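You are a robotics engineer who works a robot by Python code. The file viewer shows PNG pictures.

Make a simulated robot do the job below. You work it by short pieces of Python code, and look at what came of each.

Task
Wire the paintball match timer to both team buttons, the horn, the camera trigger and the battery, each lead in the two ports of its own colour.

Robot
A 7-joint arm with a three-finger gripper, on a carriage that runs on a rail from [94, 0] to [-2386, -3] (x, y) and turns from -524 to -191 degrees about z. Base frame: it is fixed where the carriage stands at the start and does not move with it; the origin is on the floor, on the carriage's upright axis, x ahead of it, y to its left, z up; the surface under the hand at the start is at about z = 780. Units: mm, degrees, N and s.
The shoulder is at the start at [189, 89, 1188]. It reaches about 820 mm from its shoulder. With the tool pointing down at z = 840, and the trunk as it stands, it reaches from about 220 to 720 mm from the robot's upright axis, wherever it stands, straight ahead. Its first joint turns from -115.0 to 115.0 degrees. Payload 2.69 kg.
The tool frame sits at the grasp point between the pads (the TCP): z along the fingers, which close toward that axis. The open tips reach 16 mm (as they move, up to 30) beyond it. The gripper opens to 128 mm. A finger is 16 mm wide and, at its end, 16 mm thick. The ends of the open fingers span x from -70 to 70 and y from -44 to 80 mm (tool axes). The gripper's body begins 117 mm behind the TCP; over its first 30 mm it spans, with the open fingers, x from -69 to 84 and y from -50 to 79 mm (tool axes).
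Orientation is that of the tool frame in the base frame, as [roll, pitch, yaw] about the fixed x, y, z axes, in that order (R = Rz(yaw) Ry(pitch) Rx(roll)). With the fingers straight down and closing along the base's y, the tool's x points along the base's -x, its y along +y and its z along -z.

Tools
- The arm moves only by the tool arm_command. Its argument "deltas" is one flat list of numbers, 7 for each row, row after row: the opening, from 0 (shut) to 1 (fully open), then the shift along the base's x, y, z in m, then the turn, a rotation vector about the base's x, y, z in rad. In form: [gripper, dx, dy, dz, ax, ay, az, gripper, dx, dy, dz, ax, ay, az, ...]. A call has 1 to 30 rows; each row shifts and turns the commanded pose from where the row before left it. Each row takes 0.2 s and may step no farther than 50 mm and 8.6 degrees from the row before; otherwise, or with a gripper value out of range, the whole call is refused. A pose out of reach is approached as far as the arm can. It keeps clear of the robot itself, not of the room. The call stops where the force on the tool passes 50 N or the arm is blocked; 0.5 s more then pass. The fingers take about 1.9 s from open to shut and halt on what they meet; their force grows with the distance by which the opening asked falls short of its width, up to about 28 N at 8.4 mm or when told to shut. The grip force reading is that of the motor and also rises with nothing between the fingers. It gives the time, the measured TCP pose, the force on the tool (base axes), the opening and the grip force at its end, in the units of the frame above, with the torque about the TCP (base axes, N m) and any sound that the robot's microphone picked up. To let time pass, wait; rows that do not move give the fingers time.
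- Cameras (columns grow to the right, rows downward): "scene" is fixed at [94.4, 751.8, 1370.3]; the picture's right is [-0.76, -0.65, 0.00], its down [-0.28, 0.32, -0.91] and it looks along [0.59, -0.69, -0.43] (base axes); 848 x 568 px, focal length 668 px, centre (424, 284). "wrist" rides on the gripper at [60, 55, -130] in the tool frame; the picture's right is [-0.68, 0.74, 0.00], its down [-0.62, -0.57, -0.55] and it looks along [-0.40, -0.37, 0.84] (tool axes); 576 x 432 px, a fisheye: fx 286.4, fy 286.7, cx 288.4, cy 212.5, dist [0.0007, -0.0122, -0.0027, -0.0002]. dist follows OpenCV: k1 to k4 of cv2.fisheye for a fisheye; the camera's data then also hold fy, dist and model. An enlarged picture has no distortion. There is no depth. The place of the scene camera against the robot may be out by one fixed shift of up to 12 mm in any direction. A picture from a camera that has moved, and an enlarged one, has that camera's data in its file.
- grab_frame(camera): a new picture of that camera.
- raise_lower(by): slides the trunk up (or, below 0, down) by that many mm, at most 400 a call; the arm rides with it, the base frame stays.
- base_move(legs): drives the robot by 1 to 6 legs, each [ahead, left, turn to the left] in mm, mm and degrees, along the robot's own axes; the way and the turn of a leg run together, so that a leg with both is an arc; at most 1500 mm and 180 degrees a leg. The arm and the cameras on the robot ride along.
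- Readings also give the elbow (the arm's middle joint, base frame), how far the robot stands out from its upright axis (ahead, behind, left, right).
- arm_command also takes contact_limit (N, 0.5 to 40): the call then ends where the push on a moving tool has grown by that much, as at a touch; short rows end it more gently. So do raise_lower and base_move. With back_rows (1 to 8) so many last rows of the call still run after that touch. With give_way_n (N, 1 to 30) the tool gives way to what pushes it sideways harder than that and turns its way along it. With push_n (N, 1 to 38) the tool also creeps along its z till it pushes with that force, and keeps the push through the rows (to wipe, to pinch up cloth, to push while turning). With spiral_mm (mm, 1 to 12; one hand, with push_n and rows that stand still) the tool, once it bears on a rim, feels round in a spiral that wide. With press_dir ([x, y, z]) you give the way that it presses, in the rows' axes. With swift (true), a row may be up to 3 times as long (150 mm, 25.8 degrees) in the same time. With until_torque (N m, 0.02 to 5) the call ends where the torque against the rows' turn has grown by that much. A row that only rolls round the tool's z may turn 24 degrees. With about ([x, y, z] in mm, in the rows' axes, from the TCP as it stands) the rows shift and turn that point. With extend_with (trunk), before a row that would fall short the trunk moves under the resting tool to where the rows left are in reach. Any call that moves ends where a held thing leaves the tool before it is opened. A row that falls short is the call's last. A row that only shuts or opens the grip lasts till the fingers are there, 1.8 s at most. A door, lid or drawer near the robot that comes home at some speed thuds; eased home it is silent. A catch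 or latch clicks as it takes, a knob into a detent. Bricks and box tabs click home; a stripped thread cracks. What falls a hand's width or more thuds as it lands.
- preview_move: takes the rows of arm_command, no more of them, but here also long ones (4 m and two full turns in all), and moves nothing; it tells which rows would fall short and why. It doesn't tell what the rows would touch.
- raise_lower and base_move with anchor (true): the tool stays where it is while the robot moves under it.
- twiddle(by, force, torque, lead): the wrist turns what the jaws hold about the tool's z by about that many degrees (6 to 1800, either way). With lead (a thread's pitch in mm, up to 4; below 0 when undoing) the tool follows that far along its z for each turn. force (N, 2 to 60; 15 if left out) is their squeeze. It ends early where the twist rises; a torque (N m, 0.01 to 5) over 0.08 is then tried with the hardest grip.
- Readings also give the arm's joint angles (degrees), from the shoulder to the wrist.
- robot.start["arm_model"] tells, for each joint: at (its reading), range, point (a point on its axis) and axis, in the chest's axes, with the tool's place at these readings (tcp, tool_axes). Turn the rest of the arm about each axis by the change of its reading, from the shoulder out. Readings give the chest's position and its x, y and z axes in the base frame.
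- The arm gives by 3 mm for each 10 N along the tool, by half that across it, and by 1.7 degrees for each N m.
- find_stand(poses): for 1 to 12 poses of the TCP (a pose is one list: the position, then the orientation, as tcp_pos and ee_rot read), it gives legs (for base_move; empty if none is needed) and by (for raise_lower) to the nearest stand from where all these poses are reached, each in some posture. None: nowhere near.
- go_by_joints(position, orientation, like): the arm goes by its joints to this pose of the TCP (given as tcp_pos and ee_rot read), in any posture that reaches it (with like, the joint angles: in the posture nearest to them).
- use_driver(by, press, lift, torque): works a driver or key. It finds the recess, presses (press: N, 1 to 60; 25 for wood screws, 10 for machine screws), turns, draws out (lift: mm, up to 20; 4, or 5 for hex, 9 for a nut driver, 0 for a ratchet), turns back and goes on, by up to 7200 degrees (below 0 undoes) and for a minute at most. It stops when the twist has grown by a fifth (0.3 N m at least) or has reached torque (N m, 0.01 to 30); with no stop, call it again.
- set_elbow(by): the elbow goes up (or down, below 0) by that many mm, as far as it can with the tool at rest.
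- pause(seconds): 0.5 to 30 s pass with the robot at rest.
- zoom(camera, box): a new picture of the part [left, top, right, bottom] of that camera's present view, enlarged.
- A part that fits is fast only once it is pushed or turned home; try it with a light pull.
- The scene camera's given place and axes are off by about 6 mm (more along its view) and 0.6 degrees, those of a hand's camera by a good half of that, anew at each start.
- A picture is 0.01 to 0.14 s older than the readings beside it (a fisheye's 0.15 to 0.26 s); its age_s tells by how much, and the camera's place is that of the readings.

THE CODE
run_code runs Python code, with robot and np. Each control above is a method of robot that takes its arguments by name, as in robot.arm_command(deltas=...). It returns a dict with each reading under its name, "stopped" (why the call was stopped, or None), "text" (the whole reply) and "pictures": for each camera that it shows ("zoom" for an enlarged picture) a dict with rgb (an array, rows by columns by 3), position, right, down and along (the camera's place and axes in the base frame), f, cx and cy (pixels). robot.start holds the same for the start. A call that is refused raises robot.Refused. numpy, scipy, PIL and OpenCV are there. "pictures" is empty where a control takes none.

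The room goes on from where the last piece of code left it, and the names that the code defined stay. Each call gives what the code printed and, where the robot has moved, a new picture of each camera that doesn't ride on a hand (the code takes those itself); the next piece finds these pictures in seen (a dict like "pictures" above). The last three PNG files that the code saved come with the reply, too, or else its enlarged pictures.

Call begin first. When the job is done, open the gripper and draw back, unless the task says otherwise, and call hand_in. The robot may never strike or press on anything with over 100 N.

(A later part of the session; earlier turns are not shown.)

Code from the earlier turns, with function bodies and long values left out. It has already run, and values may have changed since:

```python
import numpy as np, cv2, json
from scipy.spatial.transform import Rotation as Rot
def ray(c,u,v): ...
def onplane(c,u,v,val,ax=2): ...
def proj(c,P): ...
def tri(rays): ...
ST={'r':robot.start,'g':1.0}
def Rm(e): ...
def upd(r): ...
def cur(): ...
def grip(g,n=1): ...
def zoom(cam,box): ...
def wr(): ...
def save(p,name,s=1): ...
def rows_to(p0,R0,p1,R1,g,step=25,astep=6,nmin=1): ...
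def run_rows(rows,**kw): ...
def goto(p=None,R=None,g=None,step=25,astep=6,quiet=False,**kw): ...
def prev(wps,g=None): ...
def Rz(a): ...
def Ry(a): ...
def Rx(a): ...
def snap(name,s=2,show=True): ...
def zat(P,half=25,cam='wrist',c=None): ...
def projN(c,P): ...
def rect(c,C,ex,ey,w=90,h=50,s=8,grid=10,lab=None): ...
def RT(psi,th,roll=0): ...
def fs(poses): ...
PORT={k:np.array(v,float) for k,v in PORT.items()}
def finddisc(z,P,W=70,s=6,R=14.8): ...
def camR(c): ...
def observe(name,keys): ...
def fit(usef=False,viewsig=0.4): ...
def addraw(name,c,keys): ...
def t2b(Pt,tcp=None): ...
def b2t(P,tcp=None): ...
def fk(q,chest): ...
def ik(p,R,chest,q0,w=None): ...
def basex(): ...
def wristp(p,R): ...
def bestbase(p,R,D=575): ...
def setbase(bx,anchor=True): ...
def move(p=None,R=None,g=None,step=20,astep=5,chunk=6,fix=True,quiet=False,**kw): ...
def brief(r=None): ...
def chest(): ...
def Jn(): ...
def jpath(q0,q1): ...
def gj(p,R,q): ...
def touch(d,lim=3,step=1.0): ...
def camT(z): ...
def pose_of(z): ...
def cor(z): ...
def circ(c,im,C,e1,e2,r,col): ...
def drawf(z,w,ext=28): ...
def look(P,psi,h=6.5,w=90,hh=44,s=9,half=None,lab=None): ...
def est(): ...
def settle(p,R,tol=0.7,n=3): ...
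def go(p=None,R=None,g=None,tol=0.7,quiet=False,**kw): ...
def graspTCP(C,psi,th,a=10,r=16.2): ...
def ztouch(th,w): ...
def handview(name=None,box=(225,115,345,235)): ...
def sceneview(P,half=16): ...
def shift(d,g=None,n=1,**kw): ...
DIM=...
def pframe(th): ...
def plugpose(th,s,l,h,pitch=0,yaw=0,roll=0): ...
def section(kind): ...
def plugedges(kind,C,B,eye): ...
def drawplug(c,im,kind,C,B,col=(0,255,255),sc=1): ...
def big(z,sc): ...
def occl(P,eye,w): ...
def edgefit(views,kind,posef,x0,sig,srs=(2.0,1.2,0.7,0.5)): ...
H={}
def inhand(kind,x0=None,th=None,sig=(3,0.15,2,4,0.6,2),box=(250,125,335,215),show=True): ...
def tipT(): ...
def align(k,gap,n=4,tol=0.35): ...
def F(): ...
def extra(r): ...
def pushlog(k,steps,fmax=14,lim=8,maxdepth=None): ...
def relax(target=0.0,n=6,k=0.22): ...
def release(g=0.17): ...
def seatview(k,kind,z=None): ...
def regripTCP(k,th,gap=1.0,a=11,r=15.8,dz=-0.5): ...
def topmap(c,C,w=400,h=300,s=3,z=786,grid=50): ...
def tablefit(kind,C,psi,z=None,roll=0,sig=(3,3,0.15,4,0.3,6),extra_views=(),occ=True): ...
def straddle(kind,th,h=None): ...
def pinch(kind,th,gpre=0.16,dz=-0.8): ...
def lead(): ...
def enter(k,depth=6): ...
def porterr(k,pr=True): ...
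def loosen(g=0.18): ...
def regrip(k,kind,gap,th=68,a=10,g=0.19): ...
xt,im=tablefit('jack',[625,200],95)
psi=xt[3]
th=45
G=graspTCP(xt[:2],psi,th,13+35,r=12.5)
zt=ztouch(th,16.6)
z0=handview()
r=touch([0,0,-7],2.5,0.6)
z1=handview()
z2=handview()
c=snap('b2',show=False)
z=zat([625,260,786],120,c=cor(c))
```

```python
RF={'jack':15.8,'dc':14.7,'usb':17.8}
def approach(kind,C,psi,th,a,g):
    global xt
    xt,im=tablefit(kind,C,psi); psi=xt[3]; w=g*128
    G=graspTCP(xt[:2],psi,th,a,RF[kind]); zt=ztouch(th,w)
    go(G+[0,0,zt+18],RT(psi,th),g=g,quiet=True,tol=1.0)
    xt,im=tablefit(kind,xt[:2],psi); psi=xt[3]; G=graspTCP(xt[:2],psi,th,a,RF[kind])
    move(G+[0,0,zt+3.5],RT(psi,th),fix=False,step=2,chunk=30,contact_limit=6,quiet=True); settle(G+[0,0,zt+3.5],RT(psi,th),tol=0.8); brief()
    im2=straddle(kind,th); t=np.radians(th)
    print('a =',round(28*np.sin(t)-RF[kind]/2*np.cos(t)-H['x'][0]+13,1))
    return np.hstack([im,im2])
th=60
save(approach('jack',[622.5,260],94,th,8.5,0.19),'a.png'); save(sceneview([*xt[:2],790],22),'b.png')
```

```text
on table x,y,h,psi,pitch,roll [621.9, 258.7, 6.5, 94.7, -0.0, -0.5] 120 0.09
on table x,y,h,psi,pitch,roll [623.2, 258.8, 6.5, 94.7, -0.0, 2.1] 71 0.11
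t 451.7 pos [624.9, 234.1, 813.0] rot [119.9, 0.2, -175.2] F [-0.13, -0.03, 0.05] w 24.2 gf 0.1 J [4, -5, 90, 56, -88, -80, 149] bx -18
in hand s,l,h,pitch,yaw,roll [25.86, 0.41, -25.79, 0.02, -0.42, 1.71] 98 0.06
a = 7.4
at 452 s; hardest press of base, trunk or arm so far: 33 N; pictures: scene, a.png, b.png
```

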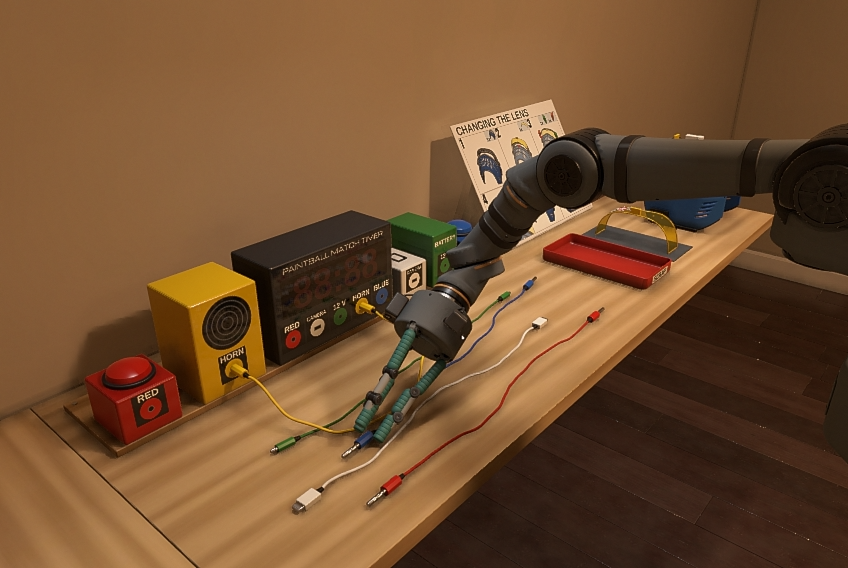

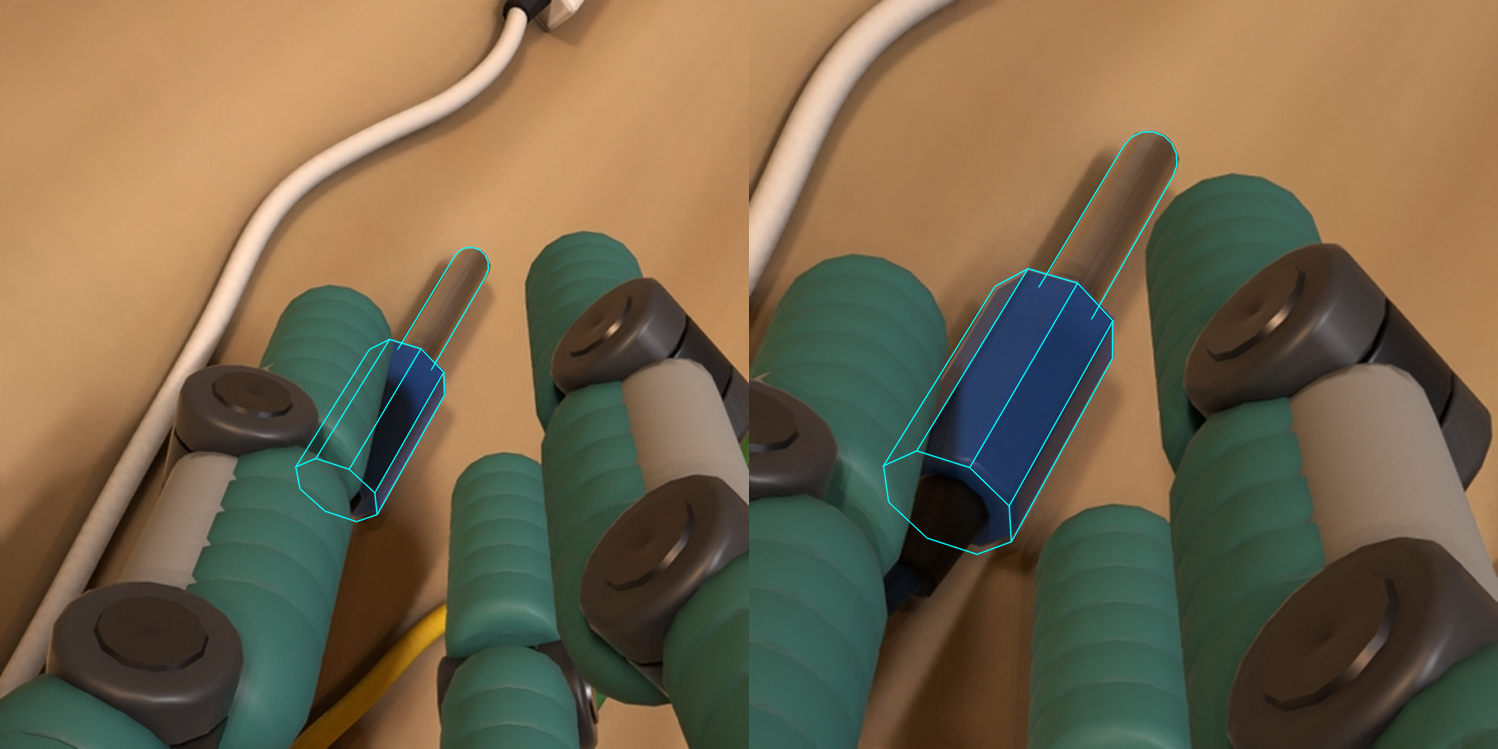

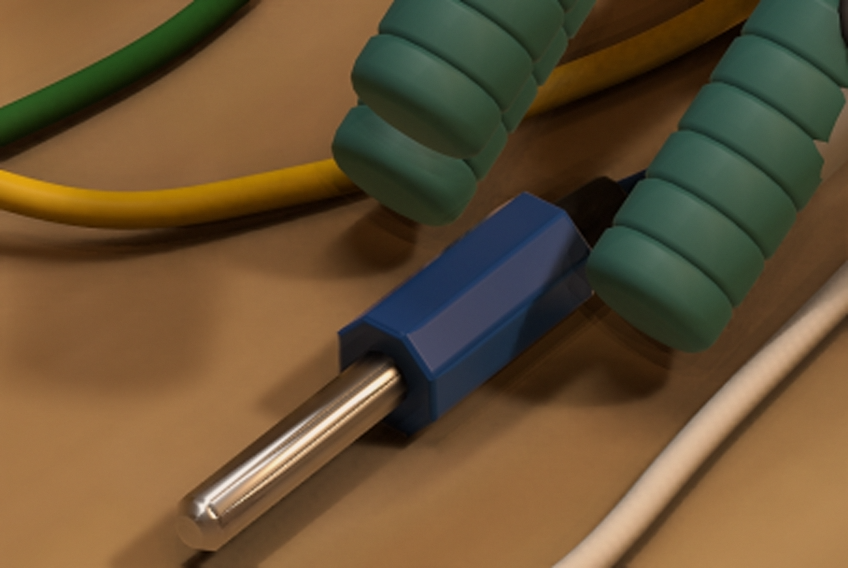

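```python
shift([-0.5,1.2,0])
im=pinch('jack',th,0.16,-1.0); print('lead',lead())
move([660,240,870],RT(60,th),fix=False,step=10,astep=4)
move([740,150,880],RT(15,th),fix=False,step=10,astep=4)
move([750,40,875],RT(0,th),fix=False,step=10,astep=4)
go([755,-4,853],RT(0,th),step=10,astep=4)
im2=inhand('jack'); save(np.hstack([im,im2]),'a.png'); snap('h3')
```

```text
touch True [624.9, 234.6, 810.3] [0.6, 0.7, 0.4]
[0.1 0.2 0.3] 19.9
[-0.1  0.2  0.1] 15.6 27.9
w 15.6
in hand s,l,h,pitch,yaw,roll [25.02, -0.01, -21.36, 0.23, -2.34, -0.44] 70 0.04
lead -1.867187779742899
t 467.5 pos [660.1, 240.6, 871.4] rot [120.0, -0.1, 150.0] F [0.4, 1.0, 0.1] w 15.6 gf 27.9 J [-1, -4, 68, 106, -41, -66, 115] bx -18
t 471.7 pos [740.1, 148.5, 877.7] rot [120.0, -0.2, 105.0] F [0.1, 0.3, -0.4] w 15.6 gf 28.1 J [-14, 5, 65, 114, 13, -69, 109] bx -18
t 474.7 pos [748.1, 40.8, 877.0] rot [120.1, 0.1, 90.0] F [0.5, 1.3, -0.3] w 15.6 gf 28.1 J [-12, 10, 65, 115, 21, -70, 109] bx -18
t 480.7 pos [754.6, -4.0, 852.8] rot [119.8, -0.3, 90.0] F [0.2, -0.02, -0.15] w 15.6 gf 28.3 J [-7, 11, 70, 110, 16, -72, 110] bx -18
in hand s,l,h,pitch,yaw,roll [25.43, -0.01, -21.4, 0.15, -1.66, -0.36] 72 0.11
at 483 s; hardest press of base, trunk or arm so far: 33 N; pictures: scene, a.png, h3.png
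```

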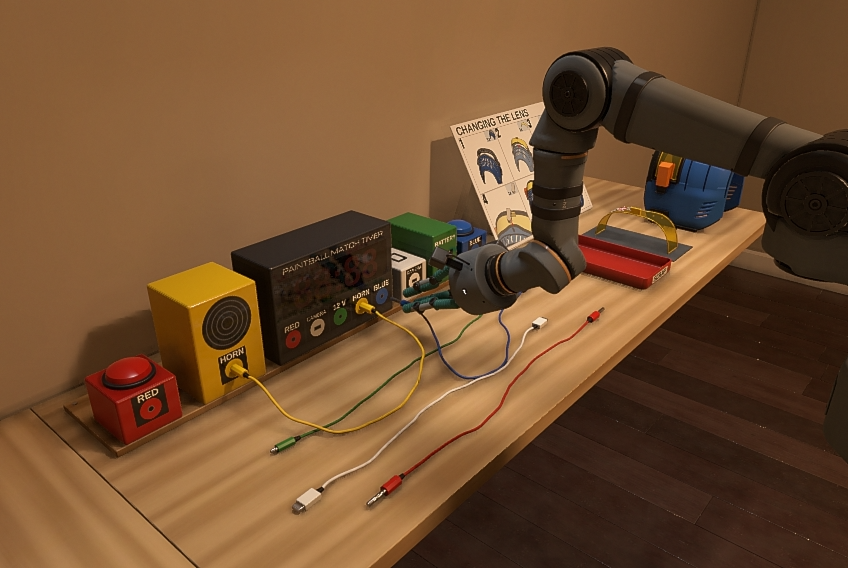

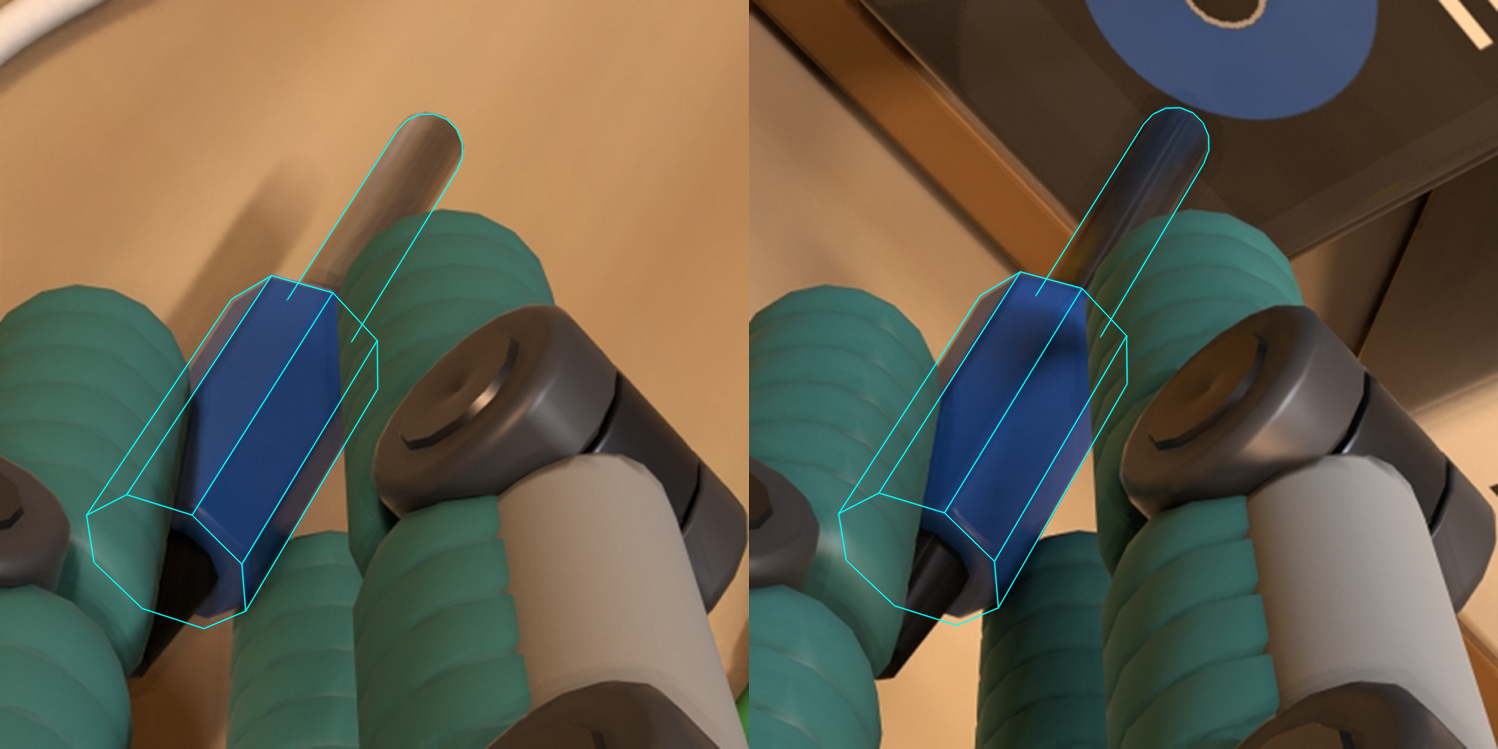

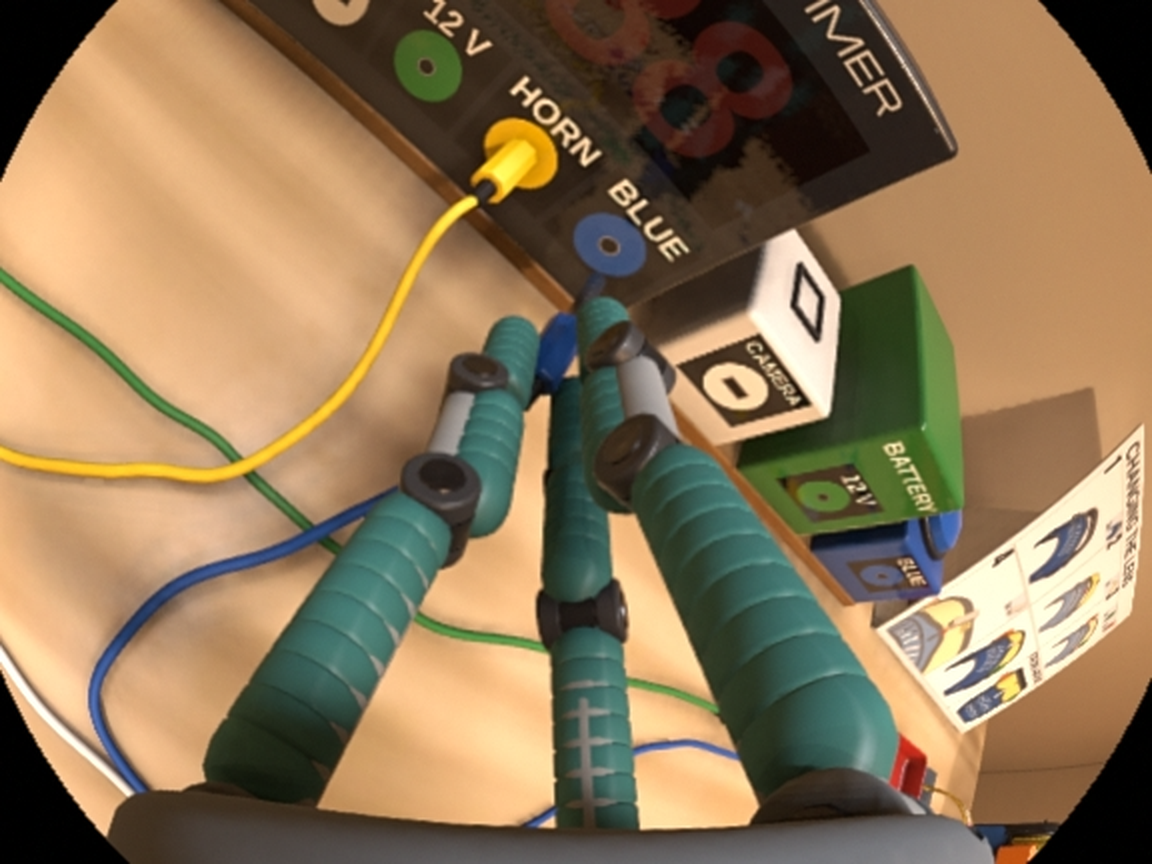

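```python
def square():
    p,Rt=est(); t,B=tipT(); Bb=Rt.as_matrix()@B; ax=Bb[:,0]
    if H['kind']=='usb': dR=Rot.from_matrix(Bb).inv()
    else:
        v=np.cross(ax,[1,0,0]); dR=Rot.from_rotvec(v)
    tip=p+Rt.apply(t); R1=dR*Rt; p1=tip-R1.apply(t)
    if np.degrees(dR.magnitude())>0.5: run_rows(rows_to(p,Rt,p1,R1,ST['g'],3,1.5)); upd(robot.pause(seconds=0.5))
def pushhome(k,fmax=15,n=20):
    pin=DIM[H['kind']]['pin']; e,im=porterr(k,False); snapd=False
    for i in range(n):
        left=pin-max(0,lead())+e[0]; s=float(np.clip(left*0.6+0.8,1.3,6))
        f0=ST['r'].get('mean force',[0,0,0]); lat=np.clip(np.array(f0[1:])*0.08,-0.4,0.4)*(np.abs(f0[1:])>1.5)
        r=touch([s,*lat],10,0.6); ex=extra(r); f=F(); ex+=extra(ST['r']); snapd|=any('snap' in a or 'click' in a for a in ex)
        e,im=porterr(k,False); print('depth %.1f'%-e[0],'dyz',np.round(e[1:],1),'F',f,[a[:40] for a in ex])
        if -f[0]>fmax or np.hypot(f[1],f[2])>8: break
    return e,im,snapd
square(); e,im=align('Tb',4,tol=0.5)
e,im,f=enter('Tb',7)
if -e[0]>3.5 and abs(f[0])<3.5: e,im,sn=pushhome('Tb')
im2=inhand('jack'); print('lead',lead())
save(np.hstack([im,im2]),'a.png'); save(sceneview(PORT['Tb']-[10,0,0],20),'b.png')
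```

```text
Tb disc [843.4  -4.6 830.3] inl 1.00 R 14.86 err [19.1, 2.05, -2.46] pitch -0.0 yaw -0.1 roll -0.4
Tb disc [842.7  -3.3 829.6] inl 0.86 R 14.95 err [4.11, -0.09, 0.71] pitch -0.1 yaw -0.0 roll -0.5
Tb disc [842.4  -4.  829.8] inl 0.82 R 14.99 err [4.3, -0.12, -0.45] pitch -0.0 yaw -0.1 roll -0.5
enter: depth 6.8 dyz [ 0.1 -0.4] F [ 0.1 -0.2 -0.2] []
depth 11.3 dyz [ 0.2 -1. ] F [-3.8 -0.1 -0.1] []
depth 16.6 dyz [ 0.8 -1.2] F [-5.8  0.4  0.3] []
depth 18.8 dyz [ 0.7 -0.4] F [-9.9 -0.5  0.9] []
depth 25.9 dyz [0.1 0.1] F [-9.2 -0.7 -0.8] []
depth 29.9 dyz [0.2 0.4] F [-8.9 -0.3 -0.4] ['heard: snap']
depth 29.8 dyz [0.5 0.4] F [-9.9 -0.3 -0.5] []
depth 29.9 dyz [0.4 0.4] F [-13.   -0.1   1.4] []
depth 29.8 dyz [-0.1  1.3] F [-15.6   0.1   0.5] []
in hand s,l,h,pitch,yaw,roll [25.6, -0.01, -21.45, 1.33, -1.57, -0.3] 61 0.11
lead -2.4547370035824727
at 520 s; hardest press of base, trunk or arm so far: 33 N; pictures: scene, a.png, b.png
```

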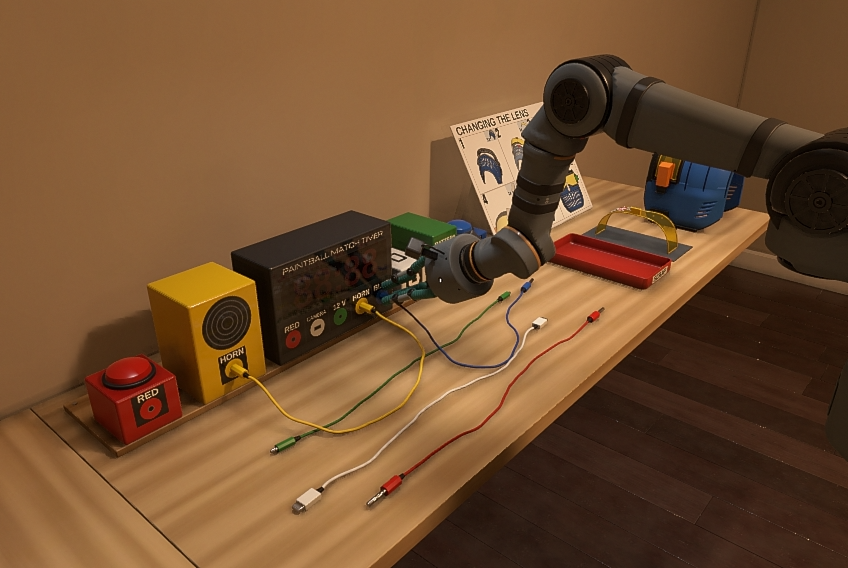

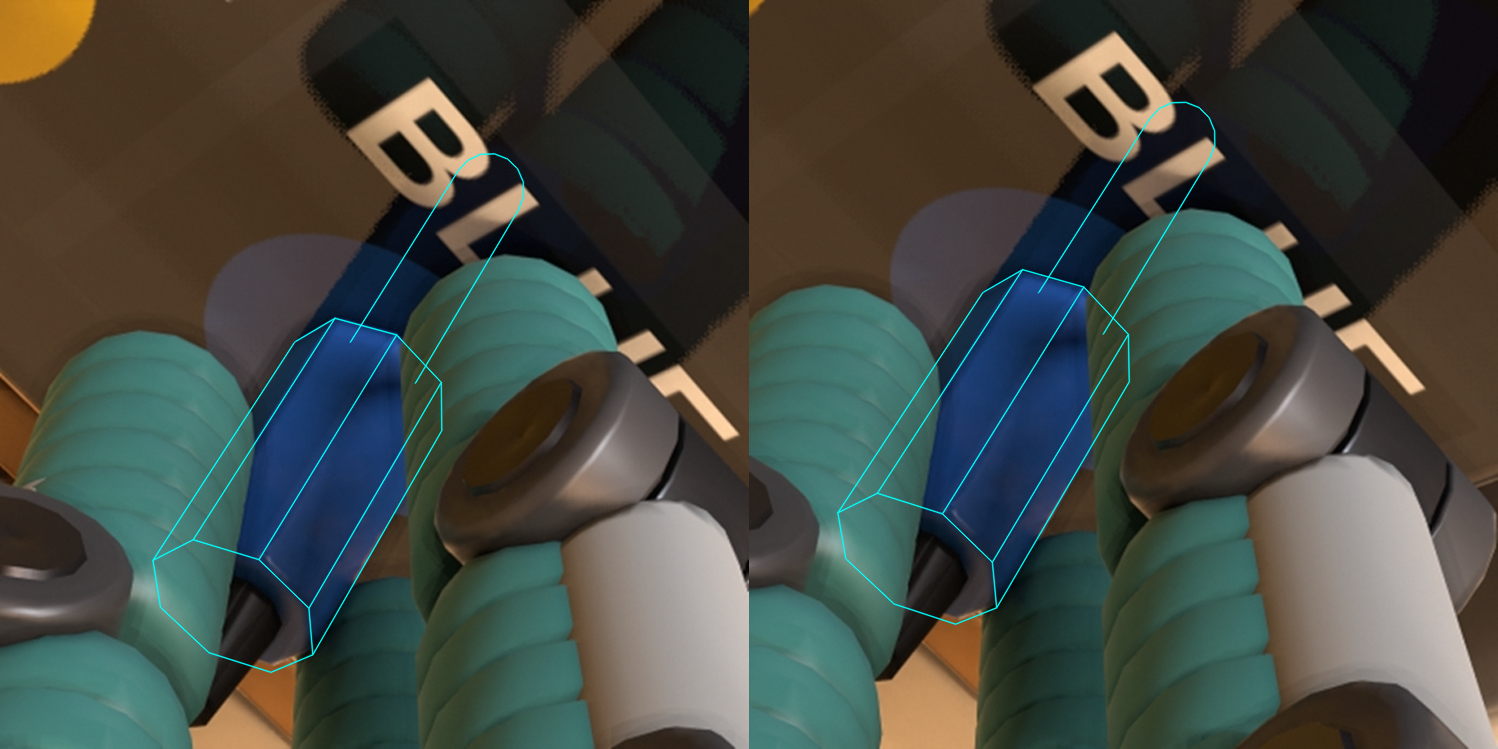

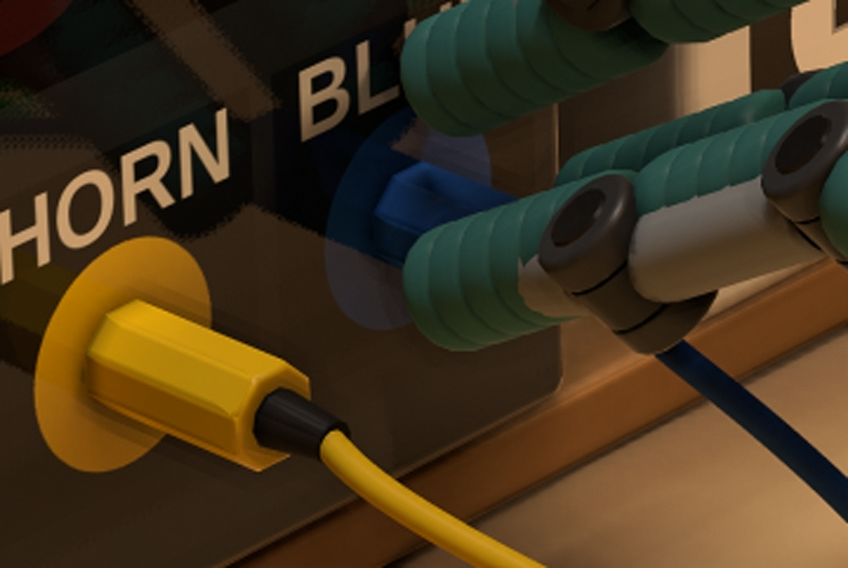

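```python
print(relax(-1)); release()
save(seatview('Tb','jack'),'a.png')
move([730,-4,905],RT(0,58),fix=False)
move([640,-220,890],RT(-50,55),g=0.6,fix=False)
setbase(55,anchor=False); F()
c=snap('b3',show=False); save(topmap(c,[700,-250]),'b.png')
```

```text
[-0.8 -0.1 -2.8]
opened 21.6 [0.02, 0.07, -0.33]
[ 0. -0.  0.]
Tb disc inl 0.23 gap,pitch,yaw,roll [-0.0, -0.02, -0.34, 5.15] 84 0.1
t 533.4 pos [729.7, -1.8, 904.6] rot [121.8, -0.1, 90.2] F [0.1, 0.1, 0.7] w 27.6 gf 0.0 J [-7, 11, 58, 123, 14, -69, 109] bx -17
t 536.7 pos [640.4, -222.3, 890.2] rot [125.0, -0.1, 39.7] F [0.2, 0.4, 0.2] w 76.8 gf 0.2 J [-10, 23, 58, 120, 54, -63, 106] bx -17
at 539 s; hardest press of base, trunk or arm so far: 33 N; pictures: scene, a.png, b.png
```

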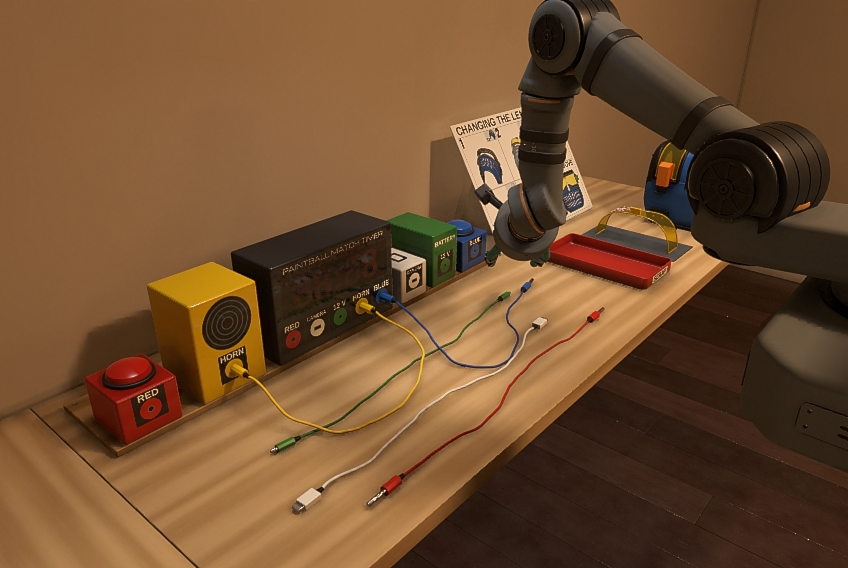

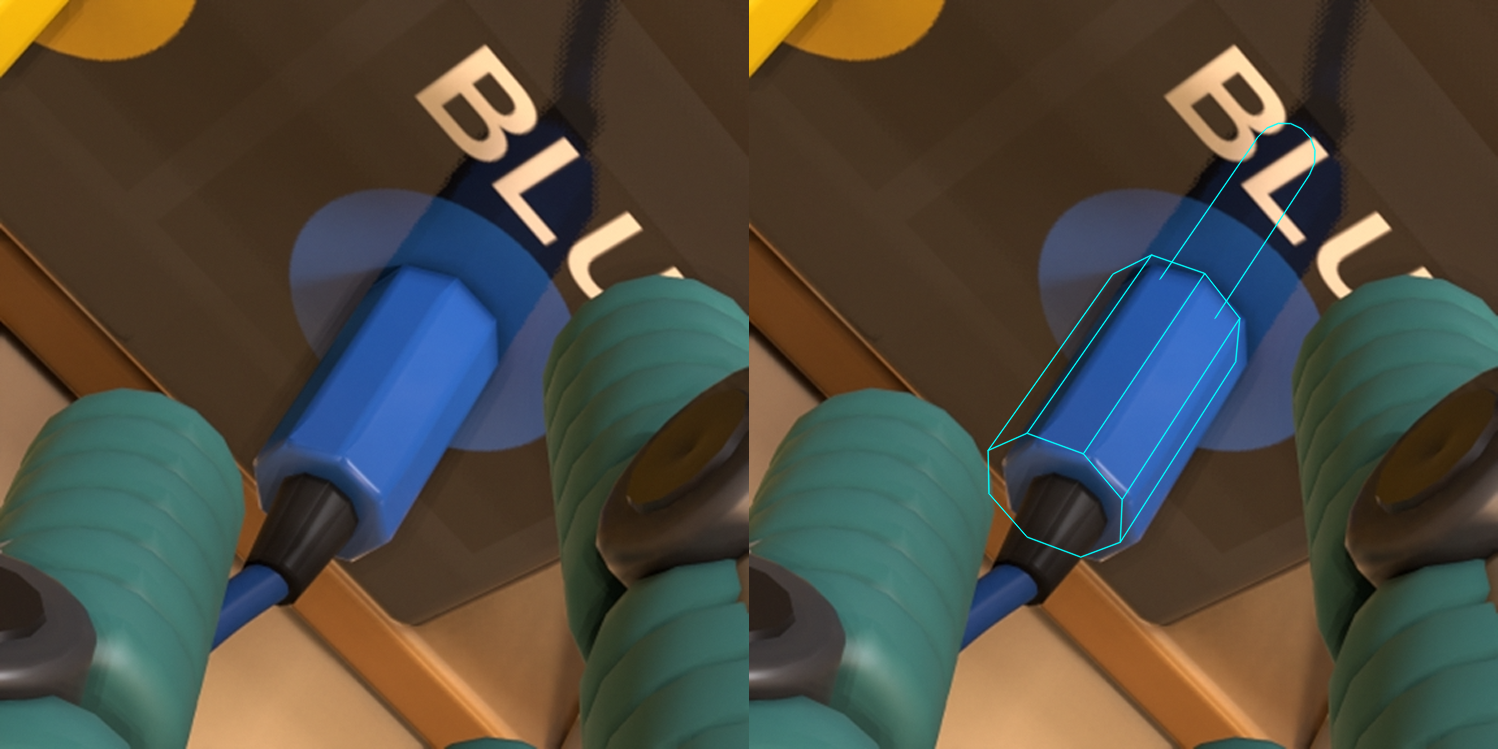

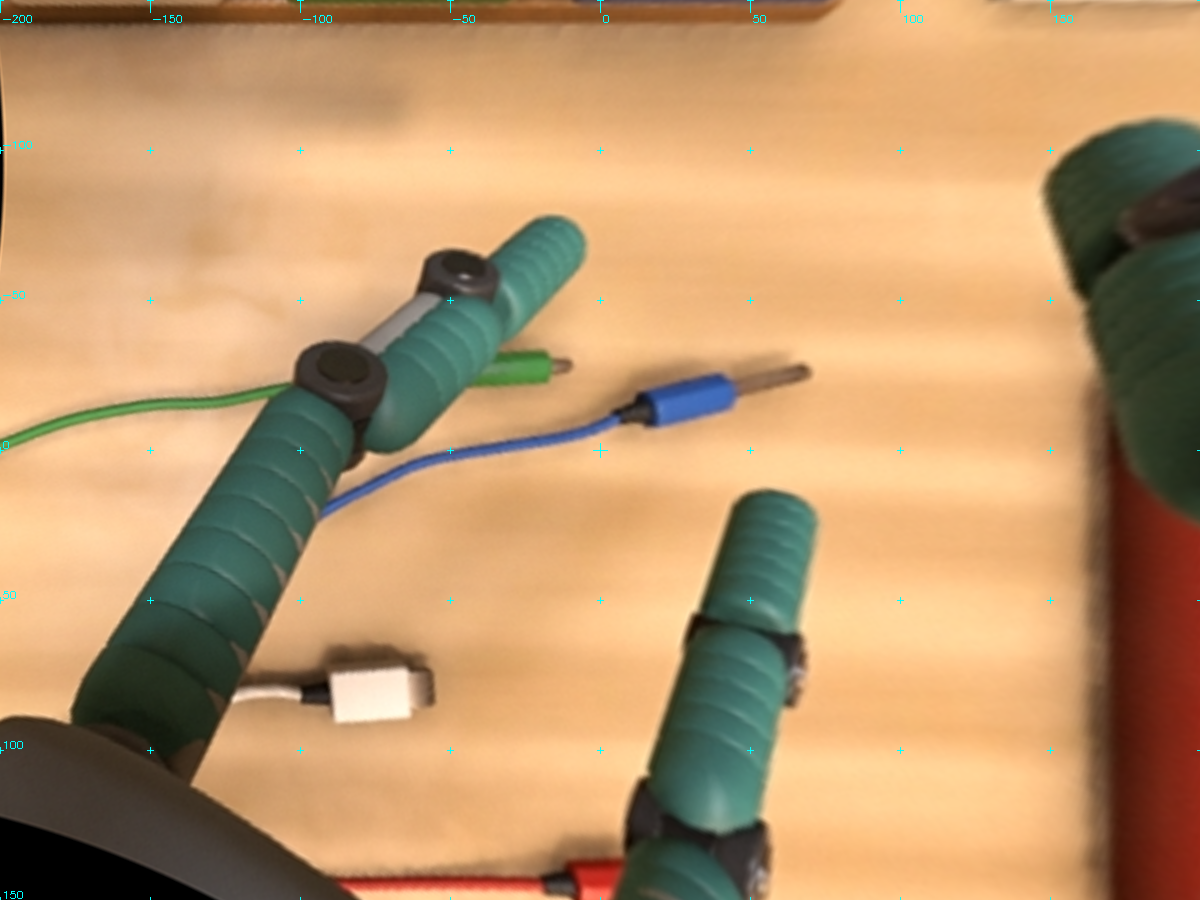

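```python
xt,im=tablefit('jack',[716.5,-279],-77)
move([705,-255,870],RT(-77,55),g=0.4,fix=False); F()
th=55
save(approach('jack',xt[:2],xt[3],th,7.3,0.19),'a.png'); save(sceneview([*xt[:2],790],22),'b.png')
```

```text
on table x,y,h,psi,pitch,roll [715.4, -276.8, 6.5, -76.0, -0.0, -4.2] 123 0.1
t 540.3 pos [705.2, -256.0, 870.1] rot [125.1, -0.1, 12.8] F [0.5, -0.5, -0.2] w 50.9 gf 0.1 J [-12, 21, 68, 92, 99, -58, 81] bx 54
on table x,y,h,psi,pitch,roll [716.4, -276.9, 6.5, -76.5, -0.0, 50.5] 49 0.05
on table x,y,h,psi,pitch,roll [717.4, -276.2, 6.5, -76.6, -0.0, 2.9] 74 0.09
t 548.9 pos [711.6, -253.5, 814.4] rot [124.7, 0.1, 13.2] F [0.15, -0.35, 0.28] w 25.0 gf 0.0 J [-11, 19, 79, 83, 98, -59, 83] bx 54
in hand s,l,h,pitch,yaw,roll [24.07, -1.09, -27.13, -0.08, 0.15, 1.32] 100 0.06
a = 7.3
at 549 s; hardest press of base, trunk or arm so far: 33 N; pictures: scene, a.png, b.png
```

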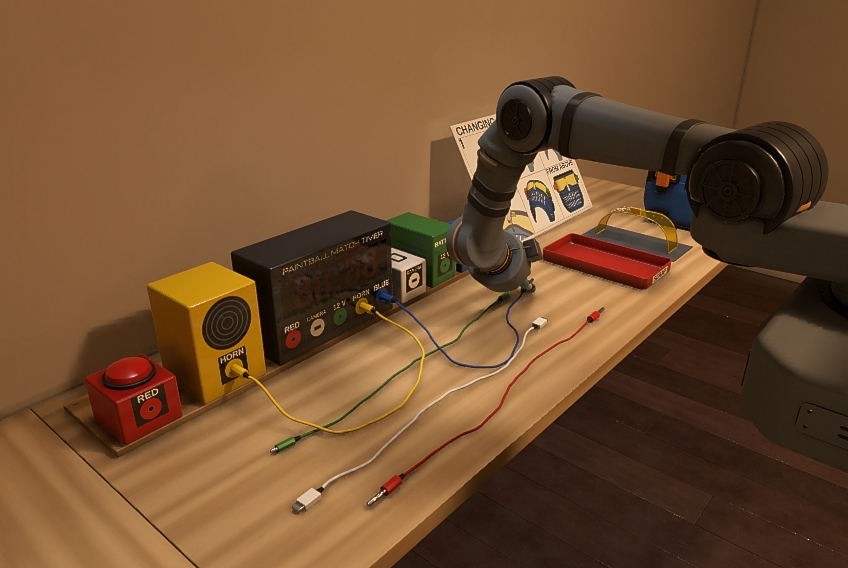

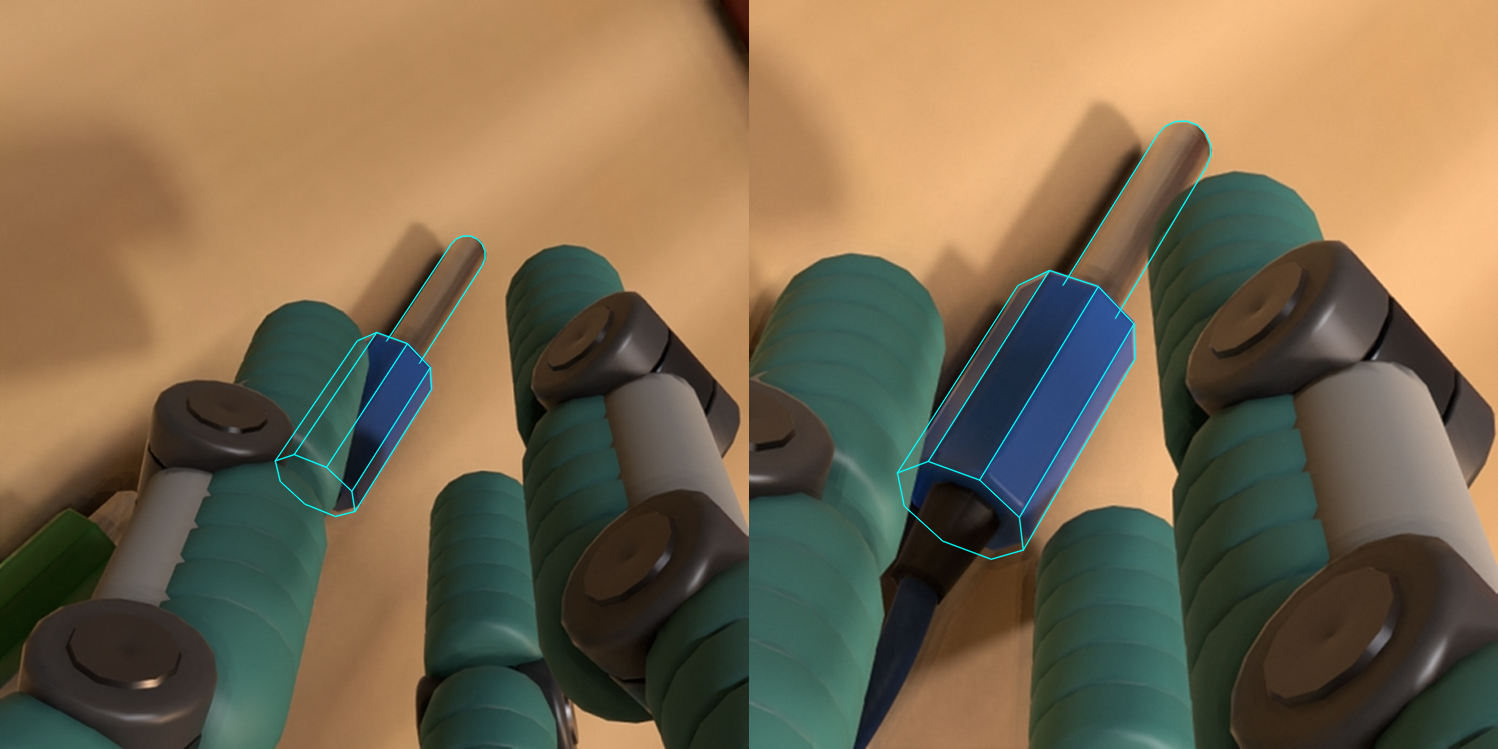

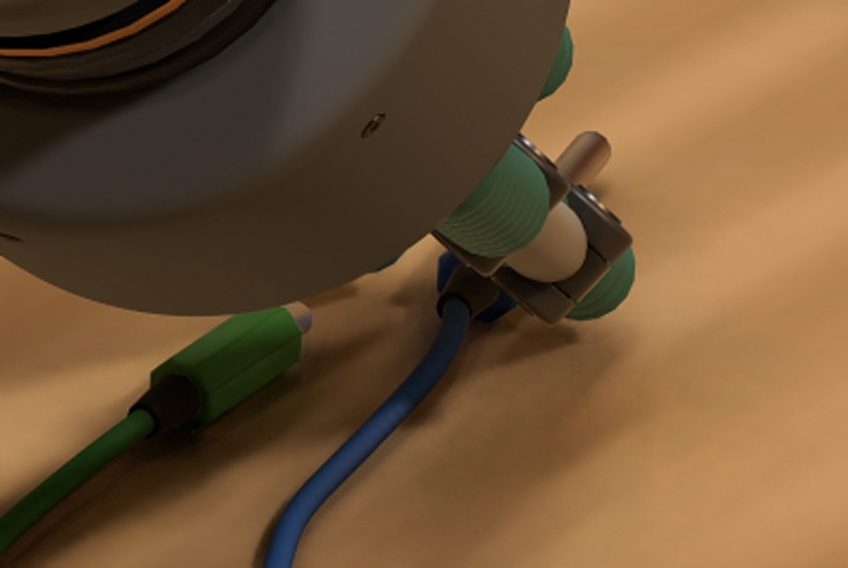

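```python
def centre():
    p,R=cur(); d=R.apply([H['x'][1],0,0]); d[2]=0
    if np.linalg.norm(d)>0.5: shift(d)
centre()
im=pinch('jack',th,0.16,-1.0); print('lead',lead())
move([720,-300,850],RT(-40,th),fix=False,step=10,astep=4)
move([740,-310,858],RT(0,th),fix=False,step=10,astep=4)
go([755,-279,855],RT(0,th),step=10,astep=4)
im2=inhand('jack'); save(np.hstack([im,im2]),'a.png'); snap('h3')
```

```text
touch True [710.5, -252.2, 811.3] [-0.1, 0.2, 0.9]
[0.  0.2 1.9] 20.4
[-0.1 -0.1 -0.1] 15.7 27.8
w 15.7
in hand s,l,h,pitch,yaw,roll [25.38, -0.0, -22.96, -0.66, 0.15, -0.83] 75 0.09
lead -1.768068176120856
t 565.2 pos [720.5, -299.9, 848.3] rot [124.8, -0.2, 50.1] F [0.6, -0.1, -0.1] w 15.7 gf 27.6 J [1, 27, 67, 114, 29, -66, 108] bx 54
t 568.3 pos [738.7, -310.3, 858.1] rot [125.2, -0.3, 89.7] F [0.6, -0.3, -0.3] w 15.7 gf 27.9 J [27, 16, 66, 104, -33, -56, 114] bx 54
t 570.3 pos [754.6, -278.9, 855.6] rot [125.0, 0.1, 90.1] F [0.46, -0.13, -0.11] w 15.7 gf 28.0 J [23, 16, 67, 106, -28, -58, 112] bx 54
in hand s,l,h,pitch,yaw,roll [25.46, -0.04, -22.83, -0.29, 0.01, -0.14] 73 0.13
at 572 s; hardest press of base, trunk or arm so far: 33 N; pictures: scene, a.png, h3.png
```

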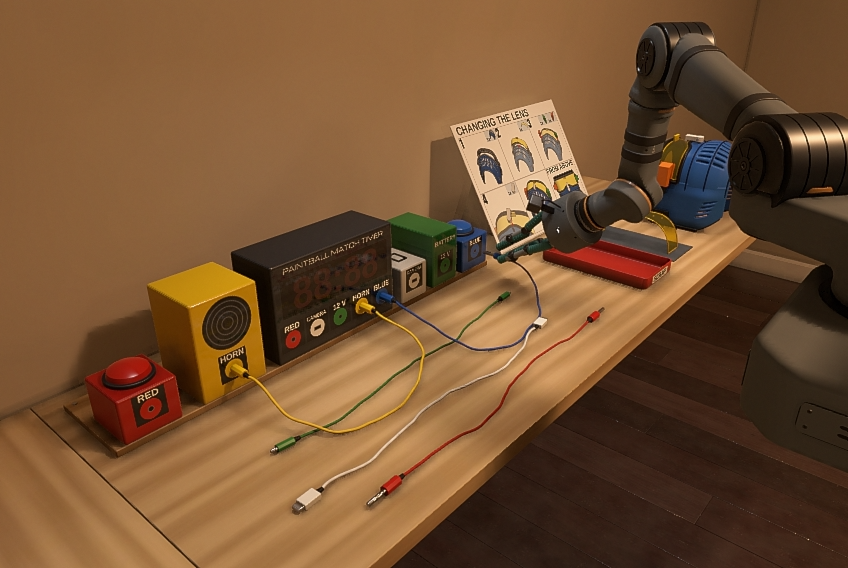

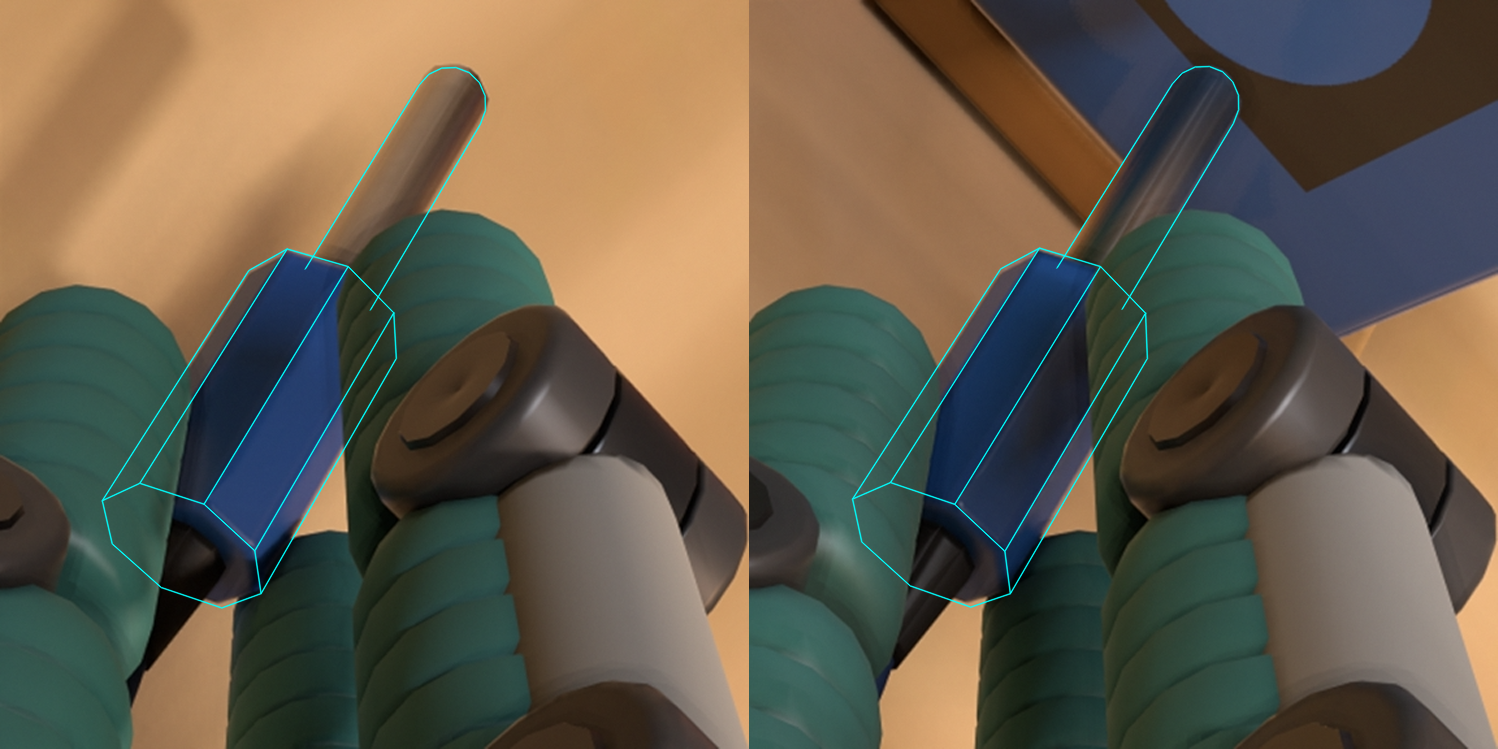

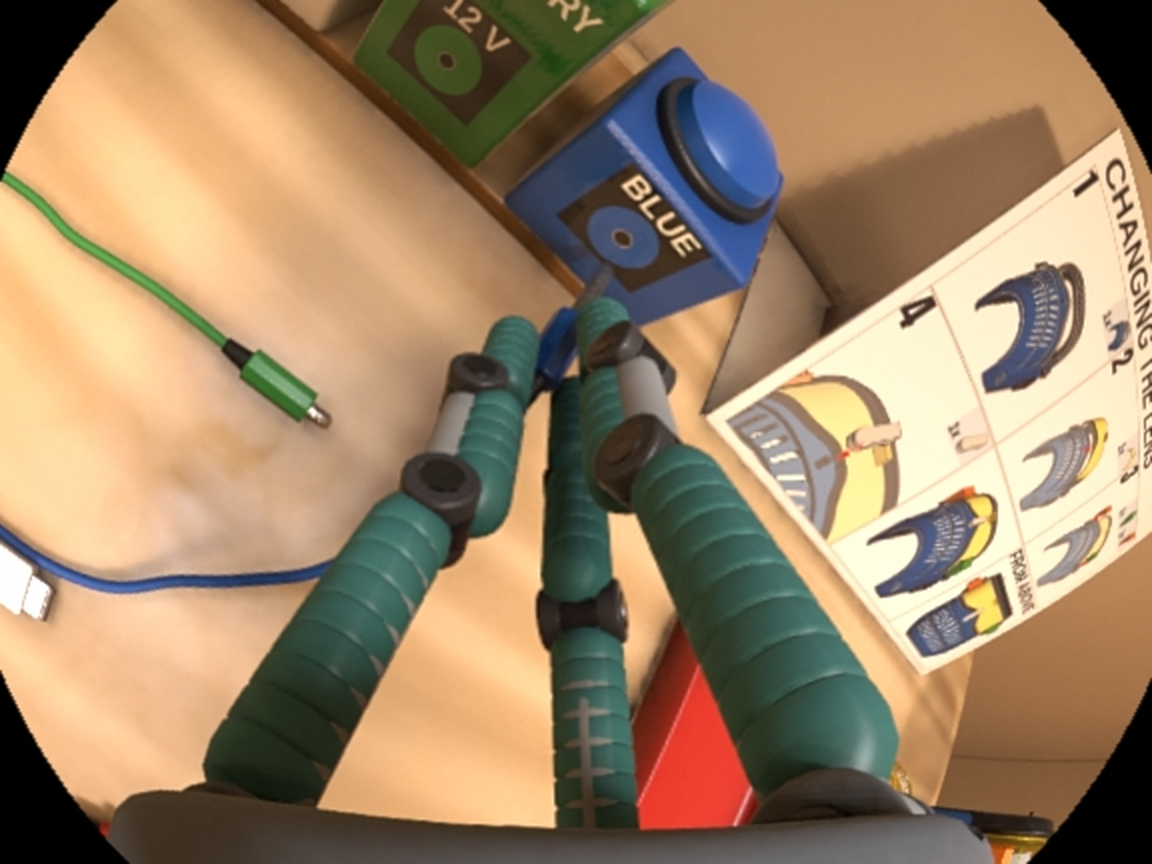

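```python
square(); e,im=align('blue',4,tol=0.5)
e,im,f=enter('blue',7)
if -e[0]>3.5 and abs(f[0])<3.5: e,im,sn=pushhome('blue',14)
im2=inhand('jack'); print('lead',lead())
save(np.hstack([im,im2]),'a.png'); save(sceneview(PORT['blue']-[10,0,0],20),'b.png')
```

```text
blue disc [ 842.5 -278.8  829.7] inl 1.00 R 14.86 err [19.35, 0.34, -2.33] pitch -0.2 yaw 0.0 roll -0.2
blue disc [ 842.5 -278.1  830.4] inl 0.94 R 14.91 err [4.63, -0.27, -0.95] pitch -0.2 yaw 0.1 roll -0.2
blue disc [ 842.6 -278.3  830.1] inl 0.93 R 14.88 err [2.86, 0.02, 0.29] pitch -0.2 yaw 0.1 roll -0.2
enter: depth 7.7 dyz [0.5 0.9] F [ 0.1 -0.2  0.1] []
depth 11.5 dyz [0.3 0.9] F [-2.6  0.5  0.2] []
depth 17.3 dyz [0.3 1.2] F [-3.   0.3  0.7] []
depth 19.9 dyz [0.7 2.1] F [-8.8  0.4  1.3] []
depth 24.7 dyz [1.8 1.9] F [-9.4  1.3  0.6] []
depth 30.5 dyz [0.4 1.6] F [-10.4   1.9   1.8] ['heard: snap']
depth 30.6 dyz [1. 2.] F [-10.7   1.6   1.4] []
depth 31.7 dyz [0.9 1.4] F [-11.4   1.5   1.9] []
depth 31.4 dyz [0.9 1.8] F [-14.    2.1   2.5] []
depth 30.9 dyz [0.3 2.3] F [-17.    2.5   3. ] []
in hand s,l,h,pitch,yaw,roll [25.62, -0.04, -23.1, 1.52, 0.09, 0.23] 62 0.07
lead -1.9993706550113473
at 611 s; hardest press of base, trunk or arm so far: 33 N; pictures: scene, a.png, b.png
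```

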